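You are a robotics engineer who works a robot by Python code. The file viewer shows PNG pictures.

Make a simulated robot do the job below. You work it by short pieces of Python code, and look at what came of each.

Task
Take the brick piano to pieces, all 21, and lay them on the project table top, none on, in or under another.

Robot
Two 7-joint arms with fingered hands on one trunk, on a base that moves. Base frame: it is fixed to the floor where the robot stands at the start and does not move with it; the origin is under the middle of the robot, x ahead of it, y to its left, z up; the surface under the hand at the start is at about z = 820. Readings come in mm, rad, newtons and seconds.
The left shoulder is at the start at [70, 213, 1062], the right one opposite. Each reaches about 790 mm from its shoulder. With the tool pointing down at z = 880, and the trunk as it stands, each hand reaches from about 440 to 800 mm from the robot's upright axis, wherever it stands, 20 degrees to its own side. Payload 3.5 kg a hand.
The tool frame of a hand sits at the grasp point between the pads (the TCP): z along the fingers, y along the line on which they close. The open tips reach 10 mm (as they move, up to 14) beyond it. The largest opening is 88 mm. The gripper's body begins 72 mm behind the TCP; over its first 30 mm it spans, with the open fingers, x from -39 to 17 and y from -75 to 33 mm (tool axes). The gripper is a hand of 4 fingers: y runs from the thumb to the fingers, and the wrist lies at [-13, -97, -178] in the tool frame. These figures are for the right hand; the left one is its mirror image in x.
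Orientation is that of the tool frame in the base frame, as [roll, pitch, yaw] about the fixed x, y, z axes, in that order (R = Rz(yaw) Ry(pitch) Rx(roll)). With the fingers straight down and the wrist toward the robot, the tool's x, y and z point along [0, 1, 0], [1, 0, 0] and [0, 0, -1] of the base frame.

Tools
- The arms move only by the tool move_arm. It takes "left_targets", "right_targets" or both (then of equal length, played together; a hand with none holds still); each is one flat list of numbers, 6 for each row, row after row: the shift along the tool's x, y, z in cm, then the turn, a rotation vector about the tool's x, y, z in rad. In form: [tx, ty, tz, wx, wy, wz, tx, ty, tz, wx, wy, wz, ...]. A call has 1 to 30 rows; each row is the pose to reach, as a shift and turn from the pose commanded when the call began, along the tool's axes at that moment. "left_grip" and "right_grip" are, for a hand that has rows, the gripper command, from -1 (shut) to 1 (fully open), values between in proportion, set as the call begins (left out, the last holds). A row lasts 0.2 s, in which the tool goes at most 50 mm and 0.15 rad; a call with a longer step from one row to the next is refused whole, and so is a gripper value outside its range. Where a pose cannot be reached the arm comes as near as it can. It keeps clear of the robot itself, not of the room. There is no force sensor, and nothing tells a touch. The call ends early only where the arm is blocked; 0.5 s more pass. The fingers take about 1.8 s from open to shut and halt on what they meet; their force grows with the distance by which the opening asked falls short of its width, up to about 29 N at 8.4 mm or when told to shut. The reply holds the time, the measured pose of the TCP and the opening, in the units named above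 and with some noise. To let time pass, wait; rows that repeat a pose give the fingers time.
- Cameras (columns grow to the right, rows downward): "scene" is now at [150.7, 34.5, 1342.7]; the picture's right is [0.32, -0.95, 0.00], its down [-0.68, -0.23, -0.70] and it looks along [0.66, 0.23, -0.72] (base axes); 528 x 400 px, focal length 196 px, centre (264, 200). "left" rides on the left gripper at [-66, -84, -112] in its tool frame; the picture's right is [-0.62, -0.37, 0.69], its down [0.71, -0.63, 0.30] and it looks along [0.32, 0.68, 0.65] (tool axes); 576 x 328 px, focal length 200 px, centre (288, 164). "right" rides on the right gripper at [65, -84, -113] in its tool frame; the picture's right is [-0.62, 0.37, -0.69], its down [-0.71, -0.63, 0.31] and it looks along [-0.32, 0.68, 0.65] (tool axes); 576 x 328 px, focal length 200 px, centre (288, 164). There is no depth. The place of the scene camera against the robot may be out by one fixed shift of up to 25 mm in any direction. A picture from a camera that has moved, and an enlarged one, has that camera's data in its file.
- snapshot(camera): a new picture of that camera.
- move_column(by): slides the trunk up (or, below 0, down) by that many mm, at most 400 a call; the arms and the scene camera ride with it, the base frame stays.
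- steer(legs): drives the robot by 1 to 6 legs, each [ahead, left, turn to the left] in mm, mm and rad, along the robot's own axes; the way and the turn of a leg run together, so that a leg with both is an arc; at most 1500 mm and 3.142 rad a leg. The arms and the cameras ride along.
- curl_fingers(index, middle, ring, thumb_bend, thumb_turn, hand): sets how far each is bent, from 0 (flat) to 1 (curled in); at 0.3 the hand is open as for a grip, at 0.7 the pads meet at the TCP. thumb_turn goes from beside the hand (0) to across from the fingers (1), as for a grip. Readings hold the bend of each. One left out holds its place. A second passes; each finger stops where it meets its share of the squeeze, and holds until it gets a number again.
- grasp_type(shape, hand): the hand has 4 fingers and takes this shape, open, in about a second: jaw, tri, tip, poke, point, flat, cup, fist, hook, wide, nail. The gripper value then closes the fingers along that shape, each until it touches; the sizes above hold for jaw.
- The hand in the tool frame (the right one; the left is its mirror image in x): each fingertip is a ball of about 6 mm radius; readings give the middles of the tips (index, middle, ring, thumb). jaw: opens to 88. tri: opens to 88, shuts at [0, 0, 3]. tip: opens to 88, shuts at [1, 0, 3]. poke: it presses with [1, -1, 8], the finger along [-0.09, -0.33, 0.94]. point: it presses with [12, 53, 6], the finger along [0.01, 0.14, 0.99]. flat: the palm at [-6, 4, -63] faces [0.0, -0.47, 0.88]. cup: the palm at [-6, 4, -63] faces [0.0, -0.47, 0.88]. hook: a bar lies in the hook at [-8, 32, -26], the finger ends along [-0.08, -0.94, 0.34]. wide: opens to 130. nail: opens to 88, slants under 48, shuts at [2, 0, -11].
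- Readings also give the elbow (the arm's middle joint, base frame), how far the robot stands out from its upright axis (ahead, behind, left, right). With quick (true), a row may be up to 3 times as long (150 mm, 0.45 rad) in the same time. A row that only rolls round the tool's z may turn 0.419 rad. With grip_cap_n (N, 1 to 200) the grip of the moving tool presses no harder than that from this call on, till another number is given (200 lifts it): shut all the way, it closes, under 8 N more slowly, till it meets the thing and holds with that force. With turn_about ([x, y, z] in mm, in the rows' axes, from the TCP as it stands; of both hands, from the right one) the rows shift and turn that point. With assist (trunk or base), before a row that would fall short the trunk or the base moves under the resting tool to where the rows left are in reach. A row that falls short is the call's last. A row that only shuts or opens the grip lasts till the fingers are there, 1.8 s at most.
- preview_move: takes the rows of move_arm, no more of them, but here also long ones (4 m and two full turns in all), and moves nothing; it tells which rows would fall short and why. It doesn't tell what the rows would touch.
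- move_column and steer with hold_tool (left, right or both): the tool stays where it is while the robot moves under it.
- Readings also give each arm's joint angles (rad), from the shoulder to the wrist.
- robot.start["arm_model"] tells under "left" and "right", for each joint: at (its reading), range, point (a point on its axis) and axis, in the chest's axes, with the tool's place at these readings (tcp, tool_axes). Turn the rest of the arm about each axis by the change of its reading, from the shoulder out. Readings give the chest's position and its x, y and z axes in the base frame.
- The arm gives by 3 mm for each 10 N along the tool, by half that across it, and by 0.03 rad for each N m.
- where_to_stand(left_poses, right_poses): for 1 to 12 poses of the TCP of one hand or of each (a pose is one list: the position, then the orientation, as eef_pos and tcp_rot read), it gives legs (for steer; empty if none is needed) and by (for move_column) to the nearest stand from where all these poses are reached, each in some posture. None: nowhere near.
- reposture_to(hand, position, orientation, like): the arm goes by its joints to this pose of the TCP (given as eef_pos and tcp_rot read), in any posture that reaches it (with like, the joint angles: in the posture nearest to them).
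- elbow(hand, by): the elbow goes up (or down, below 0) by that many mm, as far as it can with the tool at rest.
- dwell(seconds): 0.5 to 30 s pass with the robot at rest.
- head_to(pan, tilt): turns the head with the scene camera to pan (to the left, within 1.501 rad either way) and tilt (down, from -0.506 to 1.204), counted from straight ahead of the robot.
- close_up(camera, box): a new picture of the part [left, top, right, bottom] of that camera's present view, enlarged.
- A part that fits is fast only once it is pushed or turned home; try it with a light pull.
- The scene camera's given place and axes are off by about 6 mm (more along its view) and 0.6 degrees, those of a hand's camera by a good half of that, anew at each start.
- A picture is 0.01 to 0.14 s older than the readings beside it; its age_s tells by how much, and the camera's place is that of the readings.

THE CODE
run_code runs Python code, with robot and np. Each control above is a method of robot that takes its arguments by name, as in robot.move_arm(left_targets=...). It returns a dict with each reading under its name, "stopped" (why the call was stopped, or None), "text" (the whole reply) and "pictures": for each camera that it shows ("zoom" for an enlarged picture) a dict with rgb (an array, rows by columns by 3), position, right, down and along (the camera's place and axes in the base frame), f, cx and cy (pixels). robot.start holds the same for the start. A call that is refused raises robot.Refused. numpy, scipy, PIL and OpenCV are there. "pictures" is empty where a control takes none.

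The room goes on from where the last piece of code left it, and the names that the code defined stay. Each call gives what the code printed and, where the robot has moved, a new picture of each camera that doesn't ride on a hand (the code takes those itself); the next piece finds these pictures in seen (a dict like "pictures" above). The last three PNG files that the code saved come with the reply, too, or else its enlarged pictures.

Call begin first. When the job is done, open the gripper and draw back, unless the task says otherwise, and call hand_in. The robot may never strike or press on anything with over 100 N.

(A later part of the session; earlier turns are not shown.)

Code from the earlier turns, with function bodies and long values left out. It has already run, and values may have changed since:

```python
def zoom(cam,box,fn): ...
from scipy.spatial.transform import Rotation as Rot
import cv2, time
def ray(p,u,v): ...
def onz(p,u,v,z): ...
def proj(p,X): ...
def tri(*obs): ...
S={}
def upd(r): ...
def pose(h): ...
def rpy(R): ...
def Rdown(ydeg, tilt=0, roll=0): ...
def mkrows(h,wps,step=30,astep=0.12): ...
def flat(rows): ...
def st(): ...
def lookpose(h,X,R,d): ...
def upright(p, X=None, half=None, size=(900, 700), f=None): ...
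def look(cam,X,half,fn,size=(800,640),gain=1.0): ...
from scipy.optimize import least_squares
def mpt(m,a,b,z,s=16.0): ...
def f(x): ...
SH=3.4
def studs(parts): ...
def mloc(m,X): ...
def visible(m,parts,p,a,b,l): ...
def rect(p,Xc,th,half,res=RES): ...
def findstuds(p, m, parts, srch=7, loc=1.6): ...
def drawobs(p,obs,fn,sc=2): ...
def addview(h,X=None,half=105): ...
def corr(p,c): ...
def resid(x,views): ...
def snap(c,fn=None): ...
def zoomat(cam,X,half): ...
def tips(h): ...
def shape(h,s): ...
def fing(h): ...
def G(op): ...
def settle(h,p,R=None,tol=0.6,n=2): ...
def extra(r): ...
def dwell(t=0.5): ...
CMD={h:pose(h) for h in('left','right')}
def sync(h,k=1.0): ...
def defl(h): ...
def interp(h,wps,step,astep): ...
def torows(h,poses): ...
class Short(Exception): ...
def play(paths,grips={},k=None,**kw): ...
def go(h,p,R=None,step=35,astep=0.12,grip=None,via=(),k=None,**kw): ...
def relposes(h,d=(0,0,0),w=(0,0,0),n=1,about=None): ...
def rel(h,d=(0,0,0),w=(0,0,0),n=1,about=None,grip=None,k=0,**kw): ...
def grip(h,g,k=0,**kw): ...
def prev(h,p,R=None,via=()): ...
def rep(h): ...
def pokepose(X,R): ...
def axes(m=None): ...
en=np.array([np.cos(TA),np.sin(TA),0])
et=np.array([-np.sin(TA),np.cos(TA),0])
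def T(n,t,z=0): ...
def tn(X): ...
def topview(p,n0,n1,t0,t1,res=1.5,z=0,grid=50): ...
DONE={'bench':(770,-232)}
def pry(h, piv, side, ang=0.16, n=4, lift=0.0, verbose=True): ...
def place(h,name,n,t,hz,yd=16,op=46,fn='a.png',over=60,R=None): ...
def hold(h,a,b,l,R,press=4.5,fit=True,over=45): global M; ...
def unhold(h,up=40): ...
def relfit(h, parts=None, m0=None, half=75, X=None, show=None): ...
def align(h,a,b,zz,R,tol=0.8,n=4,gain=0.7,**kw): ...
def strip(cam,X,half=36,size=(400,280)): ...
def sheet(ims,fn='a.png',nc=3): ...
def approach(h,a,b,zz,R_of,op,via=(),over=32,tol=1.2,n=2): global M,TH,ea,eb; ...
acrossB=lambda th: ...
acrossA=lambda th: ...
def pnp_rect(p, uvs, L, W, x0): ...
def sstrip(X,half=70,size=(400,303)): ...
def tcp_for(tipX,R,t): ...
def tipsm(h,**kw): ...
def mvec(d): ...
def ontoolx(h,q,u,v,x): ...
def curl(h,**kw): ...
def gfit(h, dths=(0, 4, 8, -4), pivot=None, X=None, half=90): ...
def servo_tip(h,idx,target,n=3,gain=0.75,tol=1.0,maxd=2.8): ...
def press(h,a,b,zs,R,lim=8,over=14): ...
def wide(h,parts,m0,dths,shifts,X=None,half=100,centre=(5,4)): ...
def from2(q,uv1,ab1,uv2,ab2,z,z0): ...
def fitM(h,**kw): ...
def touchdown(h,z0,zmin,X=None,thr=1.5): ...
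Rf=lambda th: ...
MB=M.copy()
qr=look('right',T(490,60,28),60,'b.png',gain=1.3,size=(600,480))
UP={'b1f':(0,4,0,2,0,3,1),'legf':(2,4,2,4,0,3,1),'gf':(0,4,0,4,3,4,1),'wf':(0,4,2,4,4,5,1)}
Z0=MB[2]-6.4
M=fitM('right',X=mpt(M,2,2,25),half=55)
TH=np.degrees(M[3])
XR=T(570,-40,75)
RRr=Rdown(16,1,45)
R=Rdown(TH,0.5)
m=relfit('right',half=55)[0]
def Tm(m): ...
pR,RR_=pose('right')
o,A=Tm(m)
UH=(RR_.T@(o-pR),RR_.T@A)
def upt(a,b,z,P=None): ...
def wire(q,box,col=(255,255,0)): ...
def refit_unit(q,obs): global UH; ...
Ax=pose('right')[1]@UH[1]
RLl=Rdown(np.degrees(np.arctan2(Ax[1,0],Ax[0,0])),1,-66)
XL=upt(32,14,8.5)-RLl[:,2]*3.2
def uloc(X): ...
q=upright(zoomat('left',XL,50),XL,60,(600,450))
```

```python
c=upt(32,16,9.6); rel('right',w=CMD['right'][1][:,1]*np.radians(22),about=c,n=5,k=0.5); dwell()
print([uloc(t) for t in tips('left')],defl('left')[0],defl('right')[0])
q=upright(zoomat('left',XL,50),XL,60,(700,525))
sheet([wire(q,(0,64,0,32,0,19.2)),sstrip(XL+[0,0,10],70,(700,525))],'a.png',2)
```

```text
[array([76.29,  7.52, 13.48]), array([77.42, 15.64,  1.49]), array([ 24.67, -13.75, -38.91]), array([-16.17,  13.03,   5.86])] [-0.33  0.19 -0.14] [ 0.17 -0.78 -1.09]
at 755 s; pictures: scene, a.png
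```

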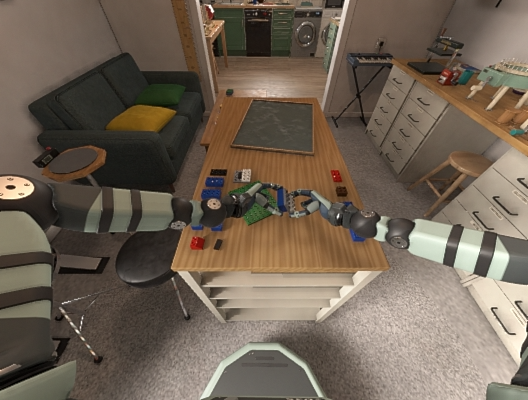

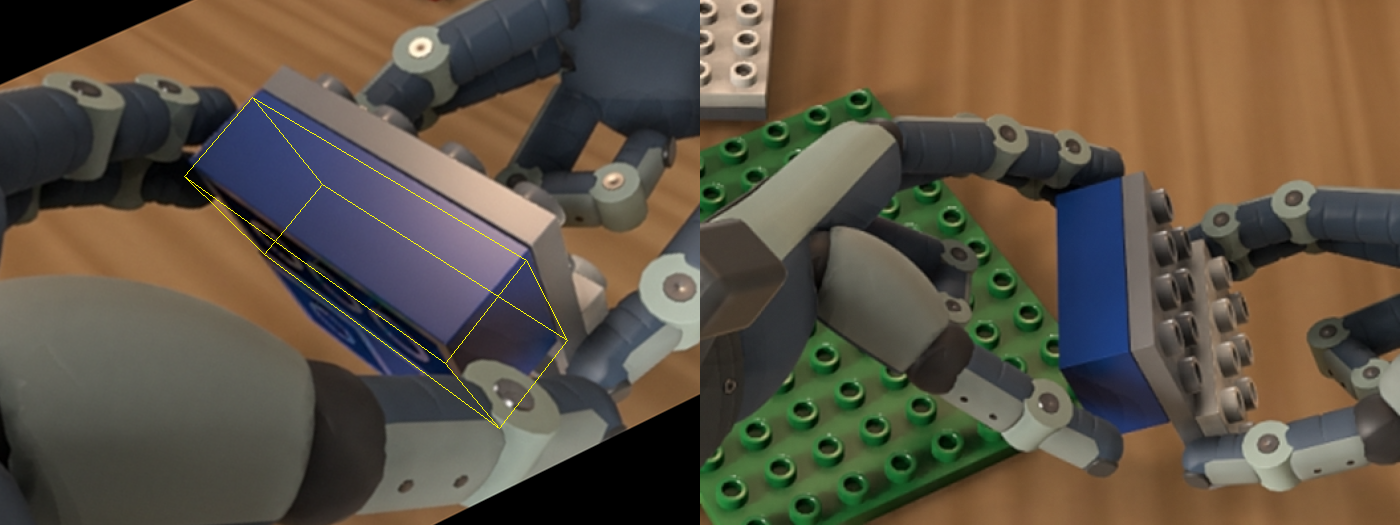

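```python
def uax(): return pose('right')[1]@UH[1]
A=uax(); rel('left',A@np.array([1.5,3.0,2.3]),n=2); dwell(); print([uloc(t) for t in tips('left')])
grip('left',-1,grip_cap_n=200); grip('right',-1,grip_cap_n=200); rep('left'); rep('right'); print([uloc(t) for t in tips('left')])
A=uax(); piv=upt(0,16,19.2); ax=np.cross(A[:,0],-A[:,2]); ims=[]
for i in range(4):
    rel('left',d=-A[:,2]*0.2,w=ax*0.04,about=piv,n=2); print(defl('left')[0],np.round(defl('left')[1]*1000),S['left_opening'],'|',defl('right')[0],np.round(defl('right')[1]*1000),S['right_opening'])
    ims.append(sstrip(XL+[0,0,5],55,(450,340)))
    if S['right_opening']<46: break
sheet(ims,'a.png',2)
```

```text
[array([77.13,  9.19, 14.77]), array([78.3 , 17.29,  2.77]), array([ 25.5 , -12.07, -37.6 ]), array([-15.31,  14.89,   7.08])]
left defl [-1.45  1.37  0.58] rot(mrad) [ 3.  2. -1.] open 50.0 tips [[-6.9, 35.1, 2.6], [8.5, 35.7, 3.7], [20.9, -6.2, -52.0], [0.2, -35.5, 2.2]]
right defl [ 0.57 -0.78 -0.99] rot(mrad) [ 1.  3. -2.] open 49.8 tips [[7.1, 34.8, 3.3], [-8.4, 35.6, 2.8], [-21.3, -3.6, -54.9], [-0.2, -34.8, 3.1]]
[array([65.66,  9.19, 14.15]), array([66.74, 19.14,  2.37]), array([ 24.47, -17.33, -41.17]), array([-4.7 , 15.09,  7.03])]
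[-0.94 -0.33 -1.01] [-4. -3. -4.] 49.7 | [ 0.37 -0.58 -1.19] [-0.  5. -0.] 48.9
[-0.07 -1.3   0.18] [-1. -3. -6.] 48.5 | [ 0.47 -0.78 -1.09] [0. 4. 0.] 48.3
[-0.75 -0.53 -0.34] [ -1.  -9. -10.] 48.5 | [-1.93 -0.08 -0.19] [-2.  7.  5.] 48.3
[ 0.11 -0.93 -0.27] [ -5. -10. -13.] 48.8 | [-1.73  0.32 -0.29] [-1.  9. 10.] 48.2
at 761 s; pictures: scene, a.png
```

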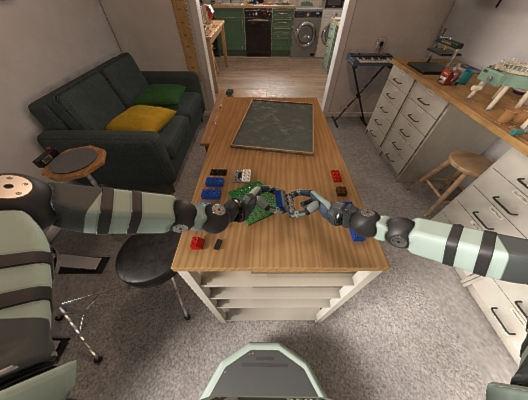

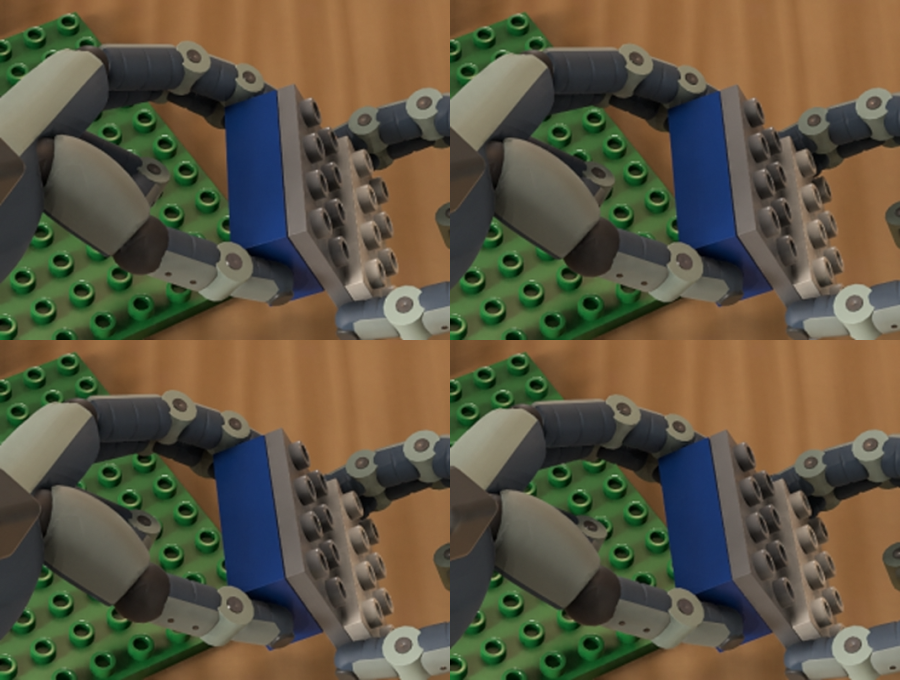

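```python
c=upt(32,40,26)
sheet([strip('right',c,48,(600,450)),strip('left',upt(32,20,15),50,(600,450))],'a.png',2); rep('right'); rep('left')
```

```text
right defl [-1.73  0.32 -0.29] rot(mrad) [-1.  9. 10.] open 48.2 tips [[6.4, 34.4, 4.1], [-8.4, 35.6, 2.8], [-21.3, -3.6, -54.9], [0.6, -32.7, 3.1]]
left defl [ 0.11 -0.93 -0.27] rot(mrad) [ -5. -10. -13.] open 48.8 tips [[-8.5, 34.5, 3.6], [6.3, 35.1, 3.7], [20.7, -4.8, -55.1], [2.4, -34.7, 2.8]]
at 761 s; pictures: a.png
```

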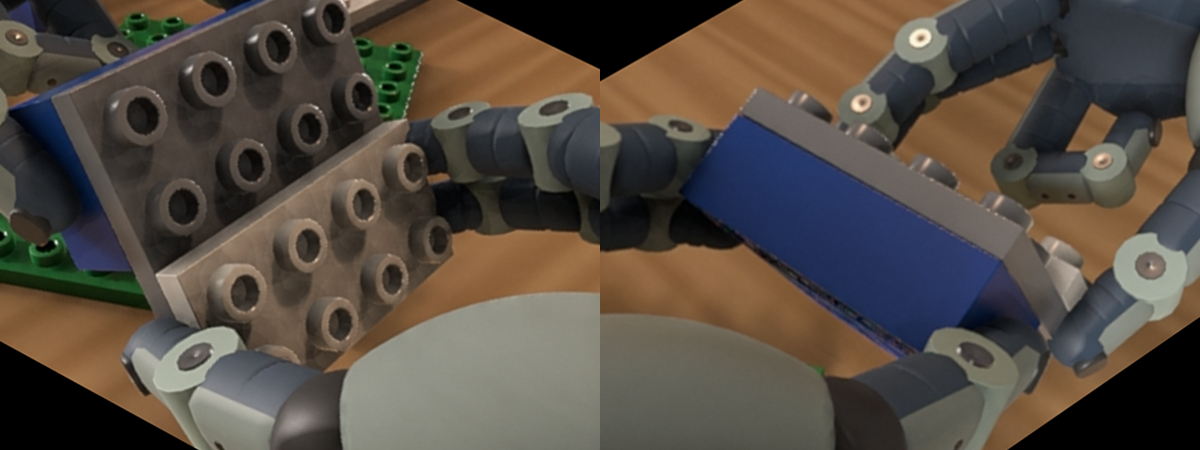

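```python
def fitUH(parts,half=50):
    global UH
    z=zoomat('right',upt(32,36,28),half); p,R_=pose('right')
    for it in range(3):
        o=p+R_@UH[0]; Rw=R_@UH[1]@np.diag([1,-1,1.])
        q=dict(z); q['position']=Rw.T@(z['position']-o)
        for k in('right','down','along'): q[k]=Rw.T@z[k]
        ob=np.array(findstuds(q,np.zeros(4),parts,srch=6 if it==0 else 3,loc=3.0 if it==0 else 1.5))
        if len(ob)<5: print('few',len(ob)); return
        P_=np.array([mpt(np.zeros(4),a,b,l*6.4+SH) for a,b,l in ob[:,:3]]); c=P_.mean(0)
        def f(x): return np.r_[(proj(q,c+(P_-c)@Rot.from_rotvec(x[3:]).as_matrix().T+x[:3])-ob[:,3:5]).ravel(),x[:3]/4,x[3:]/0.2]
        s=least_squares(f,np.zeros(6),loss='cauchy'); Q=Rot.from_rotvec(s.x[3:]).as_matrix()
        o2=o+Rw@(c-Q@c+s.x[:3]); UH=(R_.T@(o2-p),R_.T@Rw@Q@np.diag([1,-1,1.]))
    print('studs',len(ob),'res %.2f'%np.median(np.abs(s.fun)))
fitUH(UP); print('R',[uloc(t) for t in tips('right')]); print('L',[uloc(t) for t in tips('left')])
```

```text
studs 14 res 0.04
R [array([64.88, 40.82, 27.1 ]), array([65.99, 55.68, 26.74]), array([22.65, 74.92, 79.5 ]), array([-2.11, 46.16, 22.5 ])]
L [array([66.8 , 12.76, 13.17]), array([66.59, 21.67,  1.34]), array([ 24.79, -17.63, -42.99]), array([-2.9 , 17.47,  7.82])]
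at 761 s; pictures: 1846_zoom.png
```

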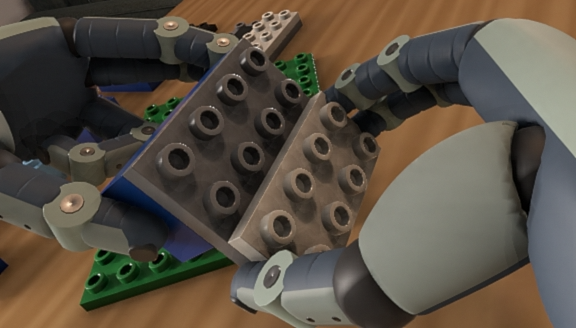

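```python
A=uax(); piv=upt(0,16,19.2); ax=np.cross(A[:,0],-A[:,2]); ims=[]
for i in range(3):
    rel('left',w=ax*0.03,about=piv,n=1); print(defl('left')[0],np.round(defl('left')[1]*1000),S['left_opening'],'|',defl('right')[0],np.round(defl('right')[1]*1000),S['right_opening'])
    ims.append(sstrip(XL+[0,0,5],55,(400,300))); fitUH(UP); tz=uloc(tips('right')[0])[2]; print('  right tip z',tz)
    if S['right_opening']<45 or tz>29.5: break
sheet(ims,'a.png',3)
```

```text
[-1.09 -1.36 -0.11] [ -1.  -6. -18.] 48.8 | [-1.73 -0.88  0.61] [-3. 10. 13.] 48.2
studs 14 res 0.03
  right tip z 30.02743812481366
at 762 s; pictures: scene, a.png
```

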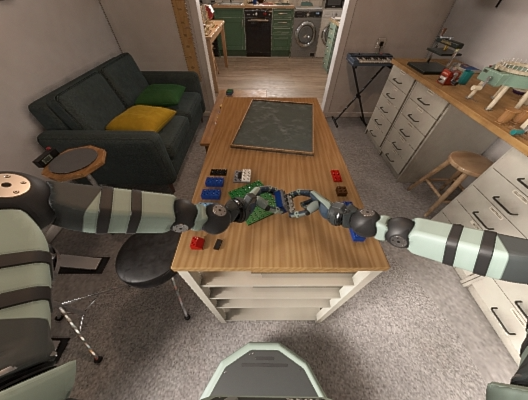

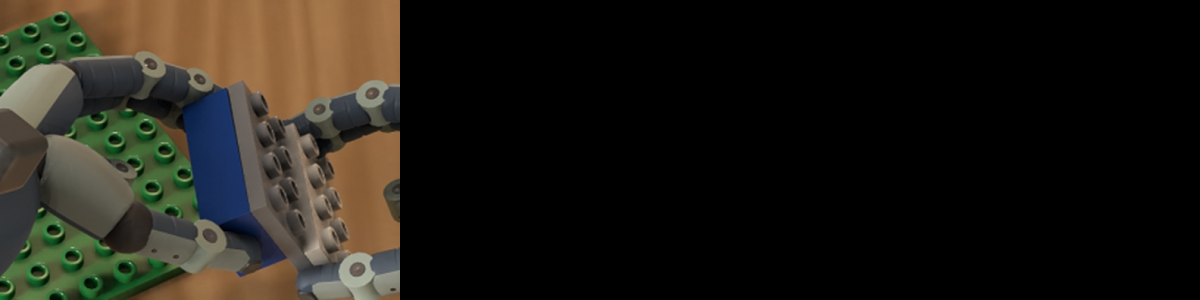

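```python
rel('left',w=-ax*0.06,about=piv,n=2)
pR,RR_=pose('right'); 
grip('right',G(76)); sync('right',0.7); sync('left',0.5); dwell(); fitUH(UP)
print('R',[uloc(t) for t in tips('right')]); print('L',[uloc(t) for t in tips('left')])
def unit_world():
    p,R_=pose('right'); return p+R_@UH[0],R_@UH[1]
def set_unit_world(o,A):
    global UH
    p,R_=pose('right'); UH=(R_.T@(o-p),R_.T@A)
o,A=unit_world()
Ru=np.stack([-A[:,1],A[:,0],-A[:,2]],1); print(np.linalg.det(Ru))
Rn=Ru@Rot.from_euler('x',-np.radians(7)).as_matrix()
Pn=o+A@np.array([32,47,22.5])
go('right',Pn,Rn,step=5,astep=0.05); dwell(); set_unit_world(o,A); fitUH(UP)
print('R',[uloc(t) for t in tips('right')])
sheet([strip('right',upt(32,40,26),48,(500,375)),sstrip(upt(32,32,15),60,(500,375))],'a.png',2)
```

```text
studs 14 res 0.04
R [array([69.08, 40.1 , 30.78]), array([70.93, 54.71, 30.7 ]), array([17.09, 71.44, 76.17]), array([-16.85,  47.6 ,  23.46])]
L [array([65.15, 12.64, 10.95]), array([65.15, 21.8 ,  1.  ]), array([ 24.22, -14.82, -46.43]), array([-3.49, 16.51,  5.4 ])]
1.0000000000000022
studs 13 res 0.03
R [array([74.7 , 36.07, 22.  ]), array([76.78, 50.63, 22.81]), array([21.52, 65.73, 67.14]), array([-10.77,  45.4 ,  11.97])]
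at 766 s; pictures: scene, a.png
```

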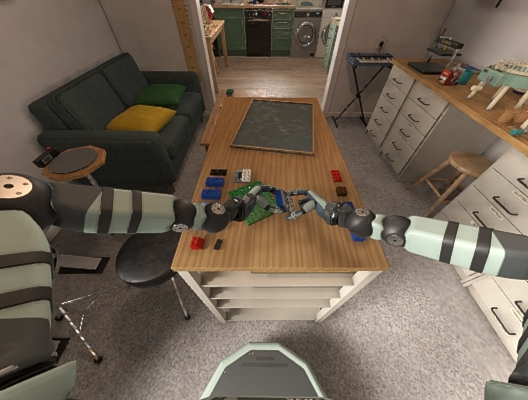

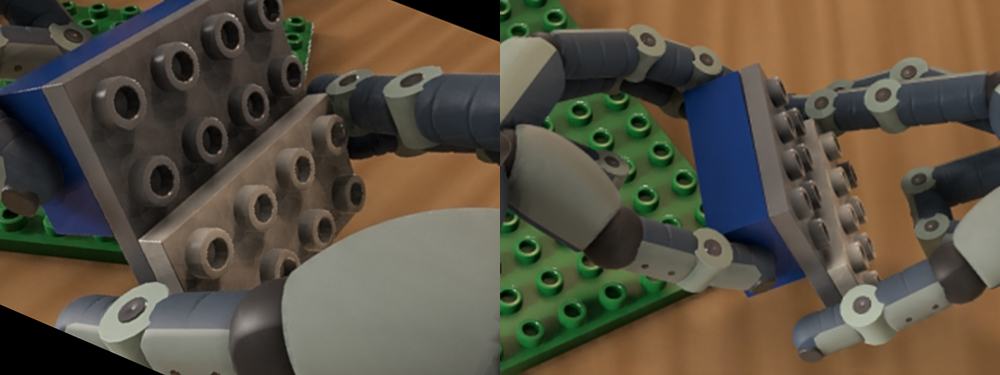

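```python
o,A=unit_world(); rel('right',A@np.array([-0.5,3,2.0]),n=2); 
grip('right',-1,grip_cap_n=200); dwell(); set_unit_world(o,A); fitUH(UP); print('R',[uloc(t) for t in tips('right')],S['right_opening'])
grip('left',G(76)); sync('left',0.7); sync('right',0.5); dwell(); fitUH(UP); print('R',[uloc(t) for t in tips('right')],S['right_opening']); print('L',[uloc(t) for t in tips('left')])
sheet([strip('right',upt(32,40,26),48,(500,375)),sstrip(upt(32,32,15),60,(500,375))],'a.png',2)
o,A=unit_world(); print('unit up',A[:,2],'a',A[:,0])
```

```text
studs 14 res 0.00
R [array([69.39, 43.29, 22.66]), array([67.33, 57.14, 24.07]), array([18.16, 75.31, 72.6 ]), array([-0.78, 50.91, 13.99])] 59.6
studs 15 res 0.04
R [array([68.77, 40.35, 24.3 ]), array([66.51, 55.1 , 23.19]), array([18.69, 77.13, 71.99]), array([-0.89, 49.66, 12.89])] 56.4
L [array([72.45, 11.52, 14.19]), array([73.13, 18.39,  0.52]), array([ 22.55, -14.97, -37.32]), array([-16.45,  14.65,   5.06])]
unit up [ 0.35 -0.77  0.53] a [ 0.92  0.37 -0.07]
at 772 s; pictures: scene, a.png
```

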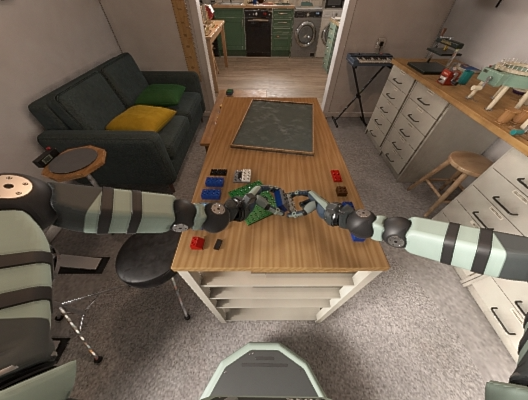

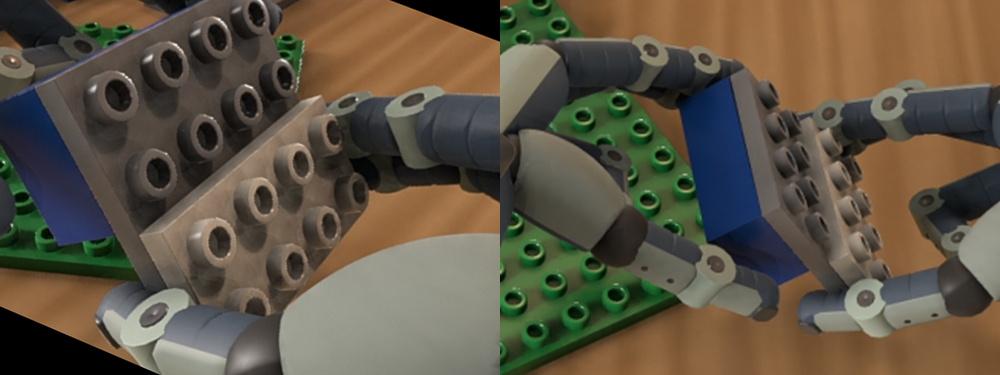

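```python
rel('left',-CMD['left'][1][:,2]*40+[0,0,20],n=3,k=0.6)
o,A=unit_world(); c=upt(32,16,9.6)
# level the unit's long axis and roll it to 84 degrees
hd=16.0; Rt=Rdown(hd,0,84); At=np.stack([Rt[:,1],-Rt[:,0],-Rt[:,2]],1); Q=At@A.T
ct=T(570,-10,120); pR,RR_=CMD['right']; Pn=ct+Q@(pR-c); prev('right',Pn,Q@RR_)
go('right',Pn,Q@RR_,step=10,astep=0.07); dwell(); fitUH(UP); print('R',[uloc(t) for t in tips('right')],S['right_opening'])
o,A=unit_world(); hd=np.degrees(np.arctan2(A[1,0],A[0,0])); print(hd,A[:,0],A[:,2])
RLl=Rdown(hd,0.5,-76); XL=upt(32,15,11)-RLl[:,2]*3.2
prev('left',XL,RLl,via=[(XL-RLl[:,2]*35,RLl)])
go('left',XL-RLl[:,2]*35,RLl,step=20,grip=G(80)); go('left',XL,RLl,step=8); dwell()
print('L',[uloc(t) for t in tips('left')],defl('left')[0])
q=upright(zoomat('left',XL,50),XL,60,(600,450))
sheet([wire(q,(0,64,0,32,0,19.2)),sstrip(XL,65,(600,450))],'a.png',2)
```

```text
every row is in reach
studs 14 res 0.04
R [array([68.54, 40.94, 23.77]), array([66.09, 55.65, 22.53]), array([19.29, 77.06, 71.87]), array([-0.99, 49.81, 11.42])] 56.3
16.456385301871702 [0.96 0.28 0.01] [ 0.28 -0.95  0.12]
every row is in reach
L [array([78.07,  9.18, 10.91]), array([77.96, 22.77,  6.96]), array([ 24.77,  16.52, -43.68]), array([-15.03,  14.48,   8.62])] [-0.43  0.6  -0.23]
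at 778 s; pictures: scene, a.png
```

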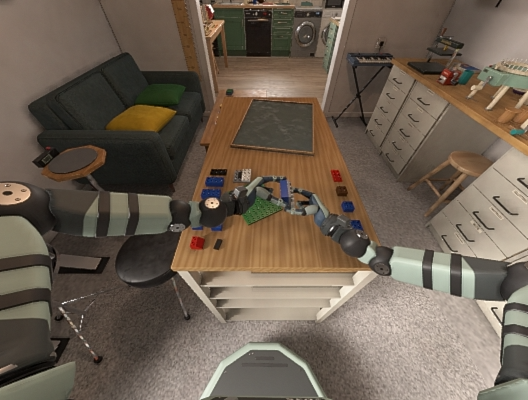

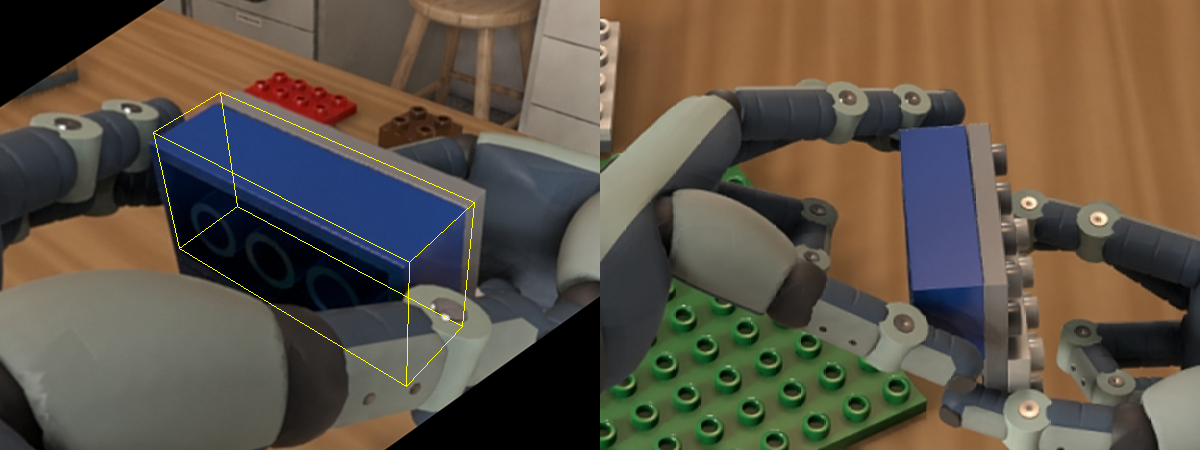

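```python
grip('left',-1,grip_cap_n=200); dwell(); sync('left',0.5); sync('right',0.5); fitUH(UP); print('R',[uloc(t) for t in tips('right')][::3],'L',[uloc(t) for t in tips('left')][::3])
A=uax(); piv=upt(64,16,19.2); ax=np.cross(-A[:,0],-A[:,2]); ims=[]; Xs=upt(32,20,15)
for i in range(6):
    rel('left',d=-A[:,2]*0.15,w=ax*0.035,about=piv,n=1); print(defl('left')[0],np.round(defl('left')[1]*1000),S['left_opening'],'|',defl('right')[0],np.round(defl('right')[1]*1000),S['right_opening'])
    ims.append(sstrip(Xs,52,(400,300))); fitUH(UP); tz=uloc(tips('right')[3])[2]; print('  right thumb z %.1f'%tz,'left thumb',uloc(tips('left')[3]))
    if S['right_opening']<45 or tz>26 or S['left_opening']<44: break
sheet(ims,'a.png',3)
```

```text
studs 14 res 0.03
R [array([67.77, 41.68, 21.51]), array([-1.07, 49.47, 12.6 ])] L [array([63.94,  9.93,  9.95]), array([-4.84, 15.46,  7.55])]
[ 0.88 -1.51  0.14] [-6. -1.  5.] 50.1 | [-0.01  0.44 -0.21] [-4. -3. -3.] 54.6
studs 14 res 0.04
  right thumb z 14.0 left thumb [-3.25 15.85 10.22]
[ 0.57 -0.62 -0.61] [-3. -3.  8.] 49.8 | [-0.21  0.64 -0.01] [-3. -2. -5.] 54.2
studs 14 res 0.02
  right thumb z 13.2 left thumb [-4.15 15.52  6.92]
[ 1.52 -0.92  0.34] [-1. -3. 11.] 49.8 | [-0.11  0.64 -0.01] [-1. -5. -9.] 54.3
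studs 15 res 0.02
  right thumb z 12.5 left thumb [-3.01 14.81  6.25]
[1.22 0.69 1.28] [-2.  1. 12.] 49.7 | [-0.61  0.84  0.89] [ -1.  -5. -11.] 54.7
studs 15 res 0.03
  right thumb z 14.3 left thumb [-1.52 13.75  6.03]
[ 0.56 -1.68 -0.17] [-3. -0. 13.] 49.2 | [-0.51  1.04  0.99] [ -3.  -3. -14.] 54.7
studs 15 res 0.03
  right thumb z 14.5 left thumb [-3.7  16.34  6.86]
[ 0.96 -0.35  1.07] [-5. -1. 16.] 49.2 | [-0.61  1.24  1.09] [ -1.  -4. -14.] 54.5
studs 15 res 0.05
  right thumb z 15.4 left thumb [-2.78 14.92  4.67]
at 783 s; pictures: scene, a.png
```

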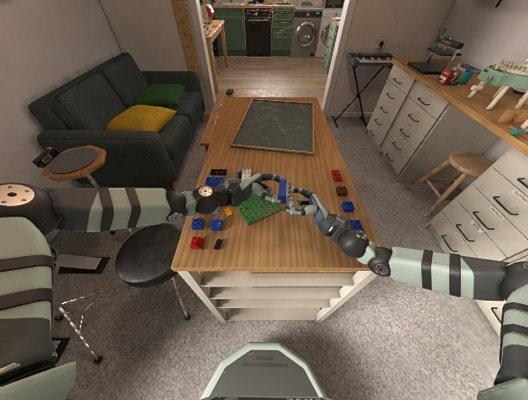

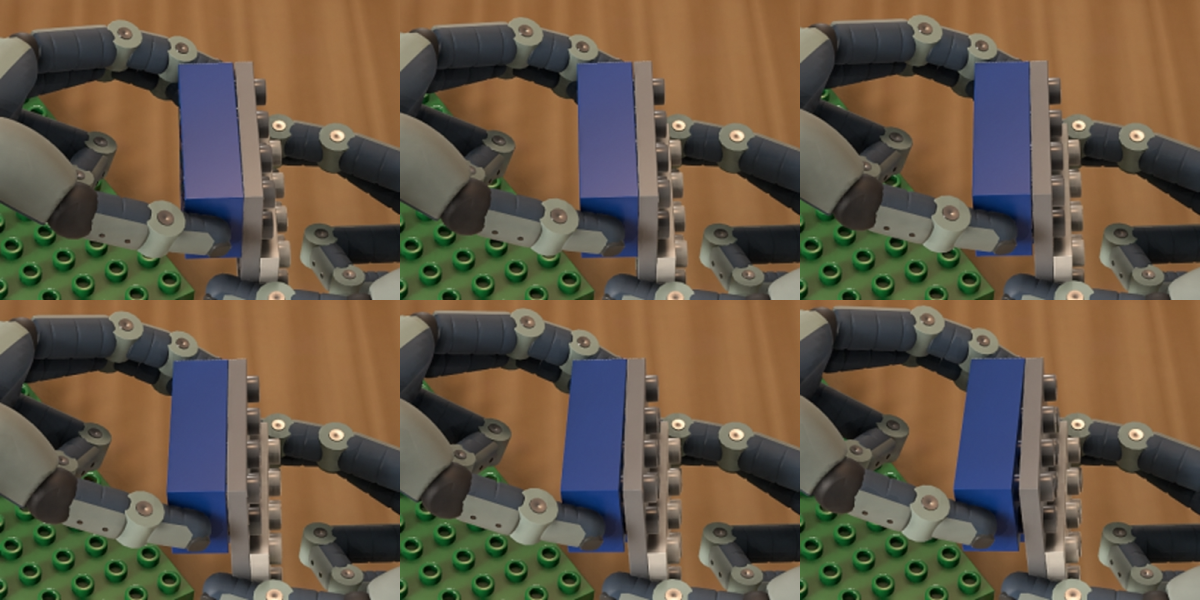

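```python
ims=[]
for i in range(6):
    rel('left',d=-A[:,2]*(0.3 if i<4 else 2.5),w=ax*(0.05 if i<4 else 0.01),about=piv,n=1); print(defl('left')[0],np.round(defl('left')[1]*1000),S['left_opening'],'|',defl('right')[0],np.round(defl('right')[1]*1000),S['right_opening'])
    ims.append(sstrip(Xs,52,(400,300)))
    if S['right_opening']<45 or S['left_opening']<44: break
sheet(ims,'a.png',3)
```

```text
[ 1.73 -0.05  0.13] [-4. -6.  5.] 49.4 | [-0.41  0.64  0.59] [ 1. -2. -2.] 54.7
[-0.69 -0.02 -0.51] [-3. -5.  2.] 49.4 | [ 0.09 -0.76 -0.91] [-1.  0.  1.] 54.8
[1.58 0.55 0.44] [-2. -0.  1.] 48.9 | [ 0.29 -0.76 -0.91] [-1.  0.  1.] 54.8
[-0.14 -0.84 -0.71] [-3.  2. -2.] 48.9 | [-0.01 -0.66 -0.61] [-1.  0.  1.] 55.0
[ 0.63 -0.45  0.62] [ 0. -7. -0.] 48.9 | [-0.01 -0.86 -0.91] [-1.  0.  1.] 55.0
[-0.92 -0.97  0.94] [ 0. -8. -1.] 48.9 | [-0.01 -0.76 -0.91] [-1.  0.  1.] 55.0
at 788 s; pictures: scene, a.png
```

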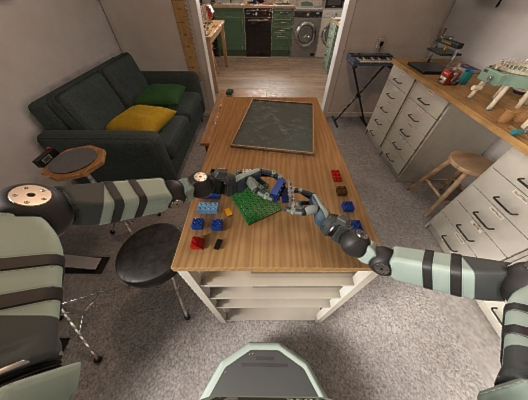

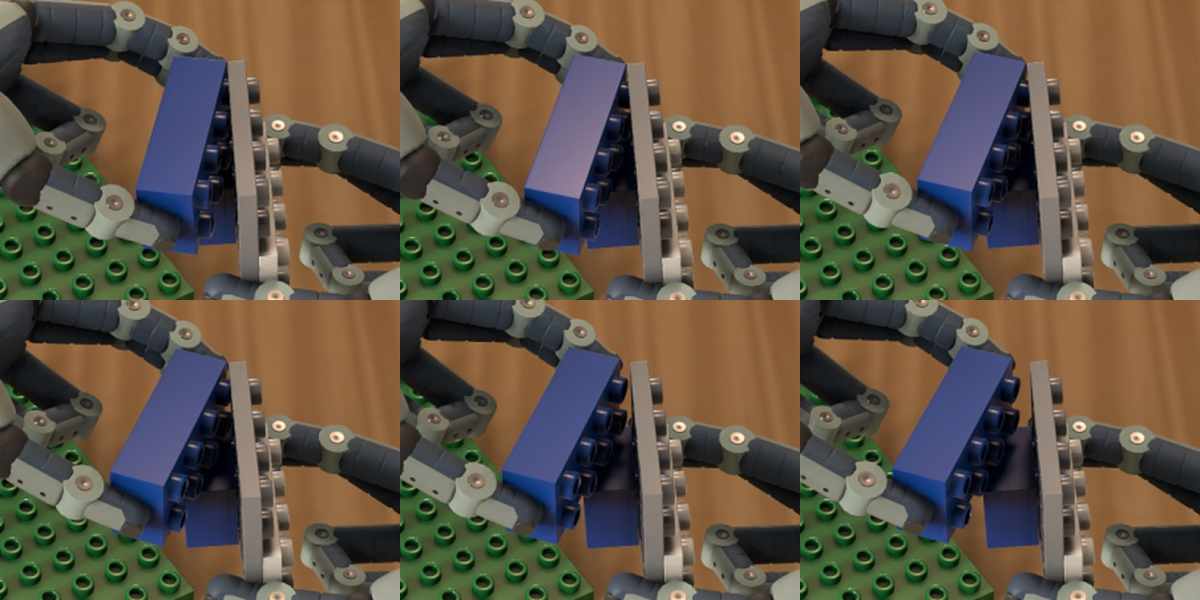

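```python
del UP['b1f']
rel('left',-A[:,2]*35+[0,0,8],n=3,k=0.6,grip=-1,grip_cap_n=15)
rel('right',-et*35,n=2,k=0.5)
Rp=Rdown(-45,0,19); X=T(478,95,0)
prev('left',X+[0,0,22],Rp,via=[(T(520,110,120),Rdown(-15,0,-30)),(X+[0,0,70],Rp)])
go('left',X+[0,0,50],Rp,via=[(T(520,110,120),Rdown(-15,0,-30)),(X+[0,0,80],Rp)],step=25,astep=0.1); print(S['left_opening'],S['right_opening'])
sheet([strip('left',X+[0,0,40],55,(500,375)),sstrip(X+[0,0,40],80,(500,375))],'a.png',2)
```

```text
every row is in reach
56.3 55.1
at 795 s; pictures: scene, a.png
```

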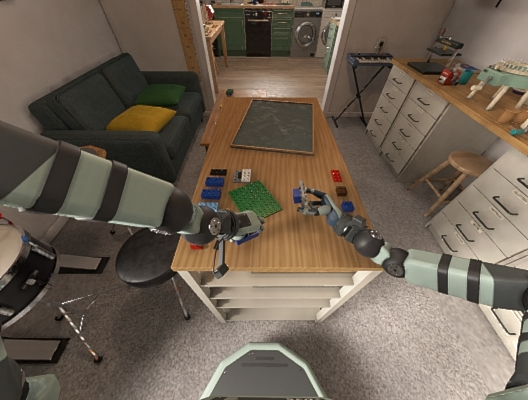

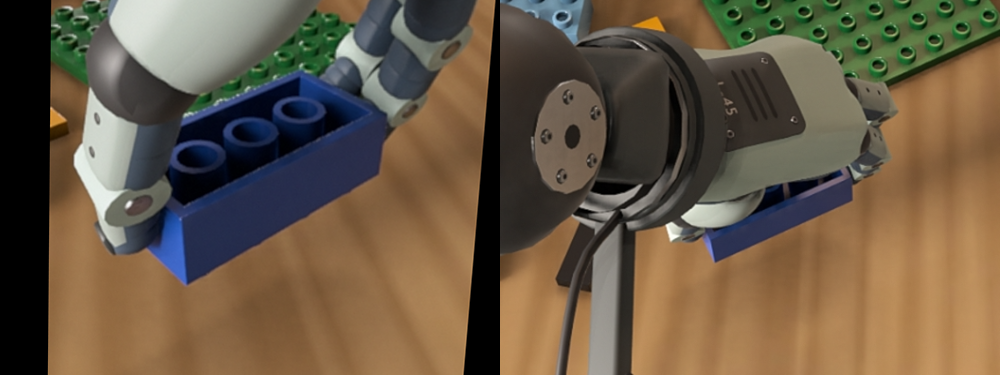

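```python
touchdown('left',25,13)
grip('left',G(68)); grip('left',G(78)); rel('left',[0,0,60],n=3,k=0.6); DONE['b1f']=(478,95)
ims=[strip('left',X+[0,0,12],60,(450,340))]
go('left',T(560,120,110),Rdown(16,0,-70),via=[(T(520,120,115),Rdown(-15,0,-30))],grip=G(46))
rel('right',et*30,n=2,k=0.5); dwell(); fitUH(UP); print('R',[uloc(t) for t in tips('right')],S['right_opening'])
o,A=unit_world(); hd=np.degrees(np.arctan2(A[1,0],A[0,0])); print(hd,A[:,0],A[:,2])
RLl=Rdown(hd,0.5,-80); XL=upt(48,48,5)-RLl[:,2]*3.2
prev('left',XL,RLl,via=[(XL-RLl[:,2]*35,RLl)])
go('left',XL-RLl[:,2]*22,RLl,step=20); dwell()
print('L',[uloc(t) for t in tips('left')],defl('left')[0])
q=upright(zoomat('left',XL,50),XL,60,(450,340))
sheet(ims+[wire(q,(32,64,32,64,0,19.2)),sstrip(XL,65,(450,340))],'a.png',3)
```

```text
touchdown at [477.84  93.69  14.53] [-0.01 -0.27  2.57]
few 0
R [array([48.52, 43.48, 21.73]), array([38.4 , 56.53, 21.5 ]), array([23.43, 81.4 , 71.75]), array([23.58, 50.85, 21.79])] 19.2
11.2208156901447 [ 0.98  0.19 -0.01] [ 0.19 -0.97  0.17]
every row is in reach
L [array([ 75.74,  34.31, -13.12]), array([ 76.14,  47.53, -18.31]), array([ 40.83,  44.23, -68.96]), array([ 17.5 ,  42.07, -15.53])] [-0.18 -0.49 -0.44]
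at 811 s; pictures: scene, a.png
```

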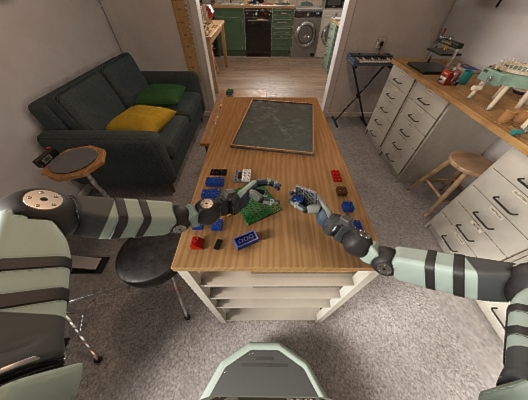

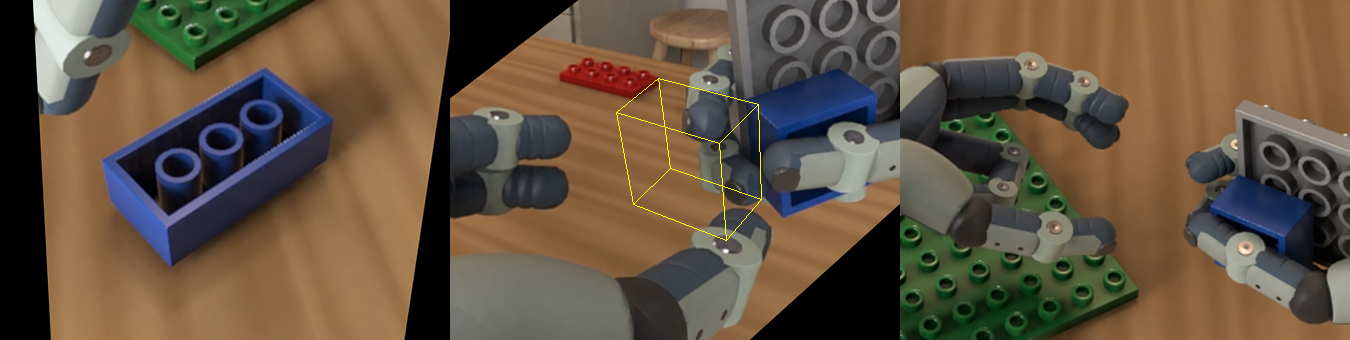

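```python
rel('left',et*30,n=2,k=0.6); rep('right'); c=pose('right')[0]-pose('right')[1][:,2]*25
qr=upright(zoomat('right',c,55),c,62,(600,450)); ql=upright(zoomat('left',c,60),c,68,(600,450)); qs=zoomat('scene',c,75)
sheet([qr['rgb'],ql['rgb'],cv2.resize(qs['rgb'],(600,450))],'a.png',2)
```

```text
right defl [ 0.12 -0.87 -0.  ] rot(mrad) [0. 0. 0.] open 18.3 tips [[6.6, 19.7, 1.9], [-6.0, 8.4, -1.7], [-21.3, -2.5, -55.5], [0.6, -5.1, -0.8]]
at 812 s; pictures: scene, a.png
```

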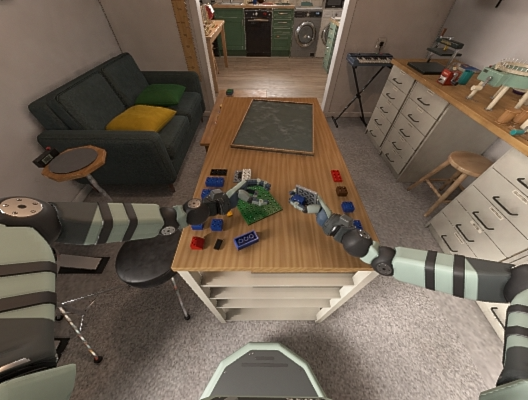

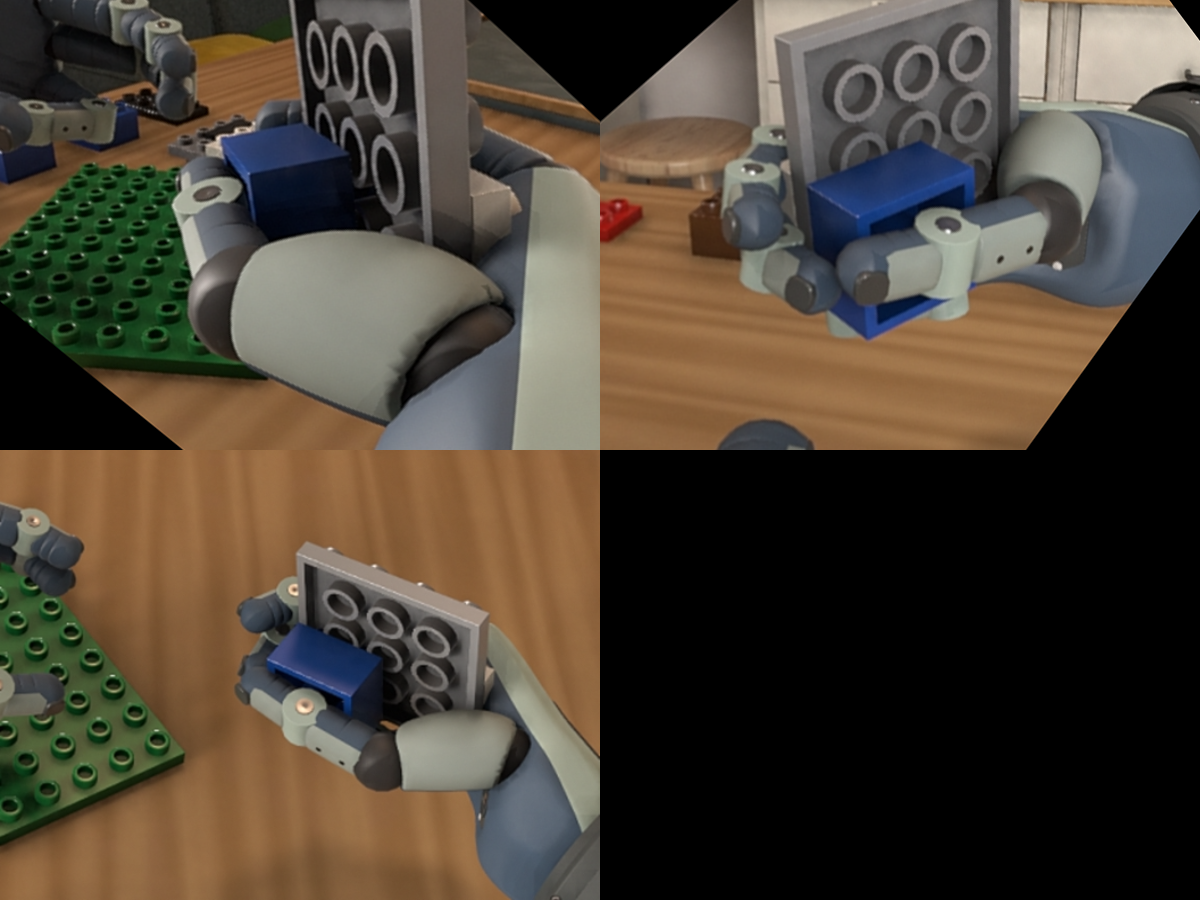

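```python
obs=[(ql,(64,0,19.2),(190,42)),(ql,(64,0,25.6),(177,35)),(ql,(64,32,19.2),(208,185)),(ql,(64,32,0),(258,217)),(ql,(32,32,0),(373,170)),(ql,(32,32,19.2),(320,143)),(ql,(64,64,0),(269,337)),
     (qr,(64,32,19.2),(302,125)),(qr,(64,32,0),(223,137)),(qr,(32,32,0),(251,171)),(qr,(32,32,19.2),(347,152))]
A0=np.stack([et,[0,0,-1.],en],1); print(np.linalg.det(A0)); c0=pose('right')[0]
def Xf(x,P): return c0+x[:3]+Rot.from_rotvec(x[3:]).as_matrix()@A0@(np.array(P,float)-[56,48,16])
s=least_squares(lambda x:np.concatenate([proj(q,Xf(x,P))-uv for q,P,uv in obs]),np.zeros(6)); print(np.abs(s.fun).reshape(-1,2).max(1))
o=Xf(s.x,(0,0,0)); A=Rot.from_rotvec(s.x[3:]).as_matrix()@A0; set_unit_world(o,A)
print('a',A[:,0],'b',A[:,1],'up',A[:,2],np.degrees(np.arctan2(A[1,2],A[0,2])),'R tips',[uloc(t) for t in tips('right')])
RLl=np.stack([np.cross(A[:,2],A[:,1]),A[:,2],A[:,1]],1)
XL=upt(40,9,24); print(tn(XL)); prev('left',XL,RLl,via=[(T(560,100,200),Rdown(0,0,-30)),(XL-RLl[:,2]*45,RLl)]);
```

```text
-1.0
[2.41 6.33 4.26 2.03 7.29 9.18 3.22 2.29 7.37 9.43 6.22]
a [ 0.36  0.92 -0.14] b [ 0.05 -0.17 -0.98] up [ 0.93 -0.35  0.11] -20.590483655060854 R tips [array([76.37, 36.14, 17.15]), array([70.12, 49.22,  7.71]), array([20.68, 74.21, 21.13]), array([63.6 , 42.62, -4.14])]
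[571.86 -59.83 127.77]
every row is in reach
at 812 s; pictures: scene
```

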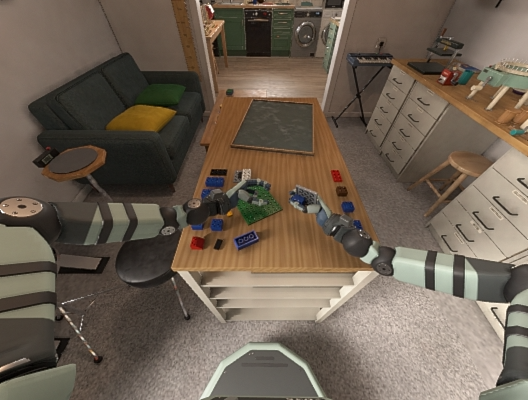

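```python
XL=upt(33,6.5,24.5)
go('left',XL-RLl[:,2]*40,RLl,via=[(T(560,100,200),Rdown(0,0,-30))],grip=G(34),step=25)
go('left',XL-RLl[:,2]*14,RLl,step=10); dwell()
print('L',[uloc(t) for t in tips('left')],defl('left')[0])
ql=upright(zoomat('left',XL,50),XL,58,(600,450)); qr=upright(zoomat('right',XL,50),XL,58,(600,450))
sheet([wire(ql,(0,64,0,64,19.2,25.6)),wire(qr,(0,64,0,64,19.2,25.6))],'a.png',2)
```

```text
L [array([28.19, -3.78, 45.99]), array([42.39, -3.14, 45.86]), array([ 55.39, -53.26,  17.35]), array([35.37, -4.94, -1.03])] [ 0.32  1.19 -0.31]
at 818 s; pictures: scene, a.png
```

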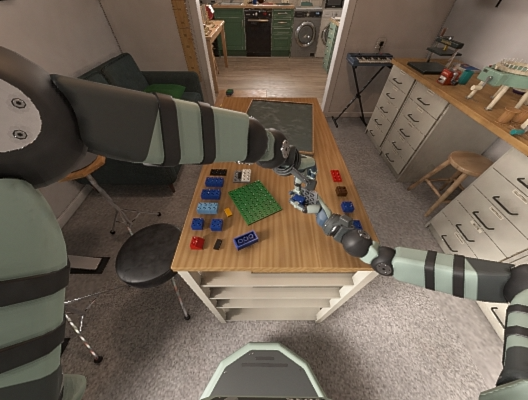

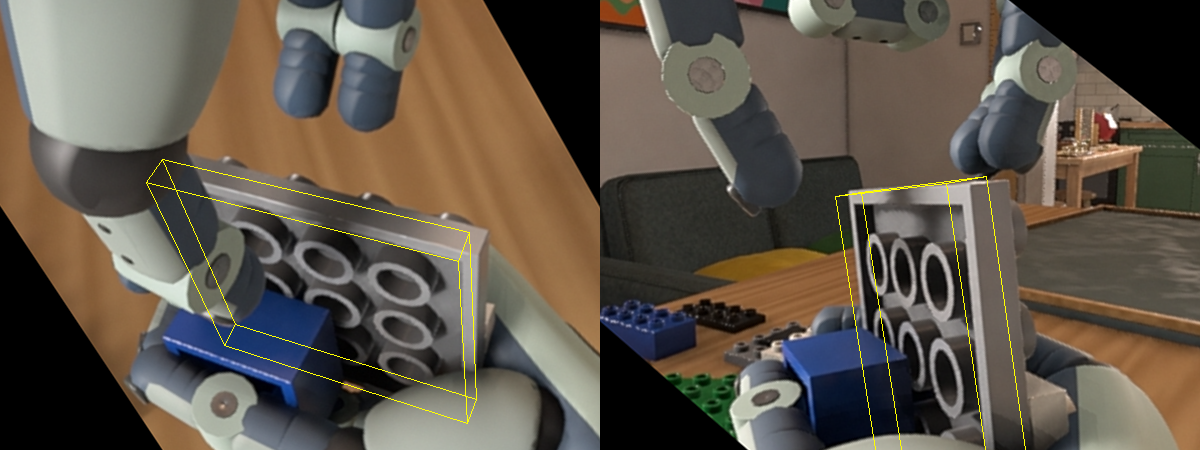

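```python
rep('left');rep('right')
print(UH)
print(np.round([uloc(x) for x in tips('left')],1))
print(np.round([uloc(x) for x in tips('right')],1))
```

```text
left defl [ 0.32  1.19 -0.31] rot(mrad) [ 2. -2.  2.] open 33.7 tips [[-6.9, 23.0, 3.0], [7.3, 22.9, 3.7], [20.6, -5.5, -46.4], [0.4, -24.0, 1.8]]
right defl [ 1.32 -1.47  0.8 ] rot(mrad) [0. 0. 0.] open 18.2 tips [[7.9, 20.8, 3.2], [-6.3, 7.2, -1.9], [-21.3, -2.5, -55.5], [0.8, -3.6, -1.7]]
(array([ 53.33, -30.51, -50.33]), array([[-0.17, -0.98,  0.08],
       [ 0.46, -0.  ,  0.89],
       [ 0.87, -0.18, -0.45]]))
[[ 28.2  -3.8  46. ]
 [ 42.4  -3.1  45.9]
 [ 55.4 -53.3  17.3]
 [ 35.4  -4.9  -1. ]]
[[77.8 34.6 17.6]
 [69.4 49.6  6.7]
 [20.7 74.2 21.1]
 [63.5 42.6 -2.4]]
at 818 s; pictures: none, as the robot has not moved
```

```python
X=upt(32,20,24)
ims=[look('left',X,60,'l.png'),look('right',X,70,'r.png'),look('scene',X,90,'s.png')]
print([type(i) for i in ims])
```

```text
[<class 'dict'>, <class 'dict'>, <class 'dict'>]
at 818 s; pictures: l.png, r.png, s.png
```

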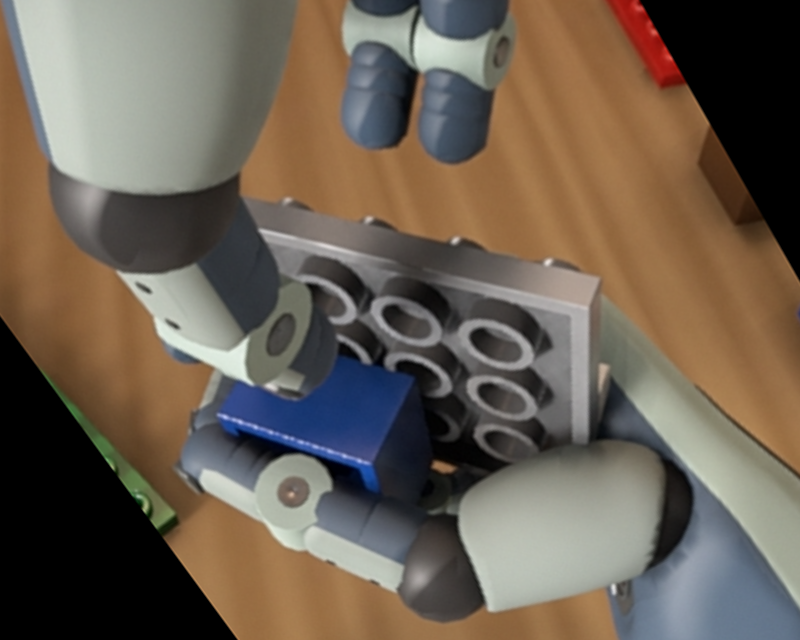

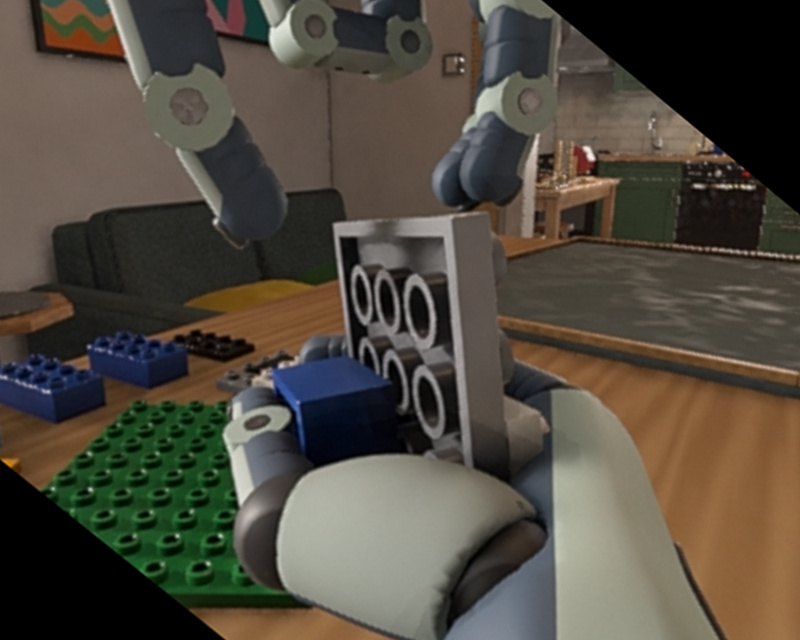

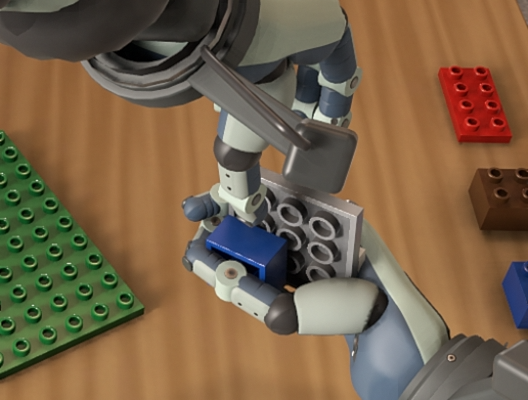

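```python
out=[]
for q in ims[:2]:
    im=wire(q,(0,64,0,64,19.2,25.6))
    for x in tips('left')[[0,1,3]]:
        u,v=proj(q,x); r=6*q['f']/((x-q['position'])@q['along']); cv2.circle(im,(int(u),int(v)),int(r),(0,255,0),1)
    out.append(im)
sheet(out,'a.png',2)
ql,qr=ims[0],ims[1]
# top corner a=0,b=0 underside and top side
for ul,ur in [((597,308),(455,214)),((602,279),(490,212))]:
    X,e=tri((ql,*ul),(qr,*ur)); print(uloc(X),e)
```

```text
[-3.83  0.17 21.6 ] [0.1, 0.1]
[-2.98  0.81 27.5 ] [0.1, 0.1]
at 818 s; pictures: a.png
```

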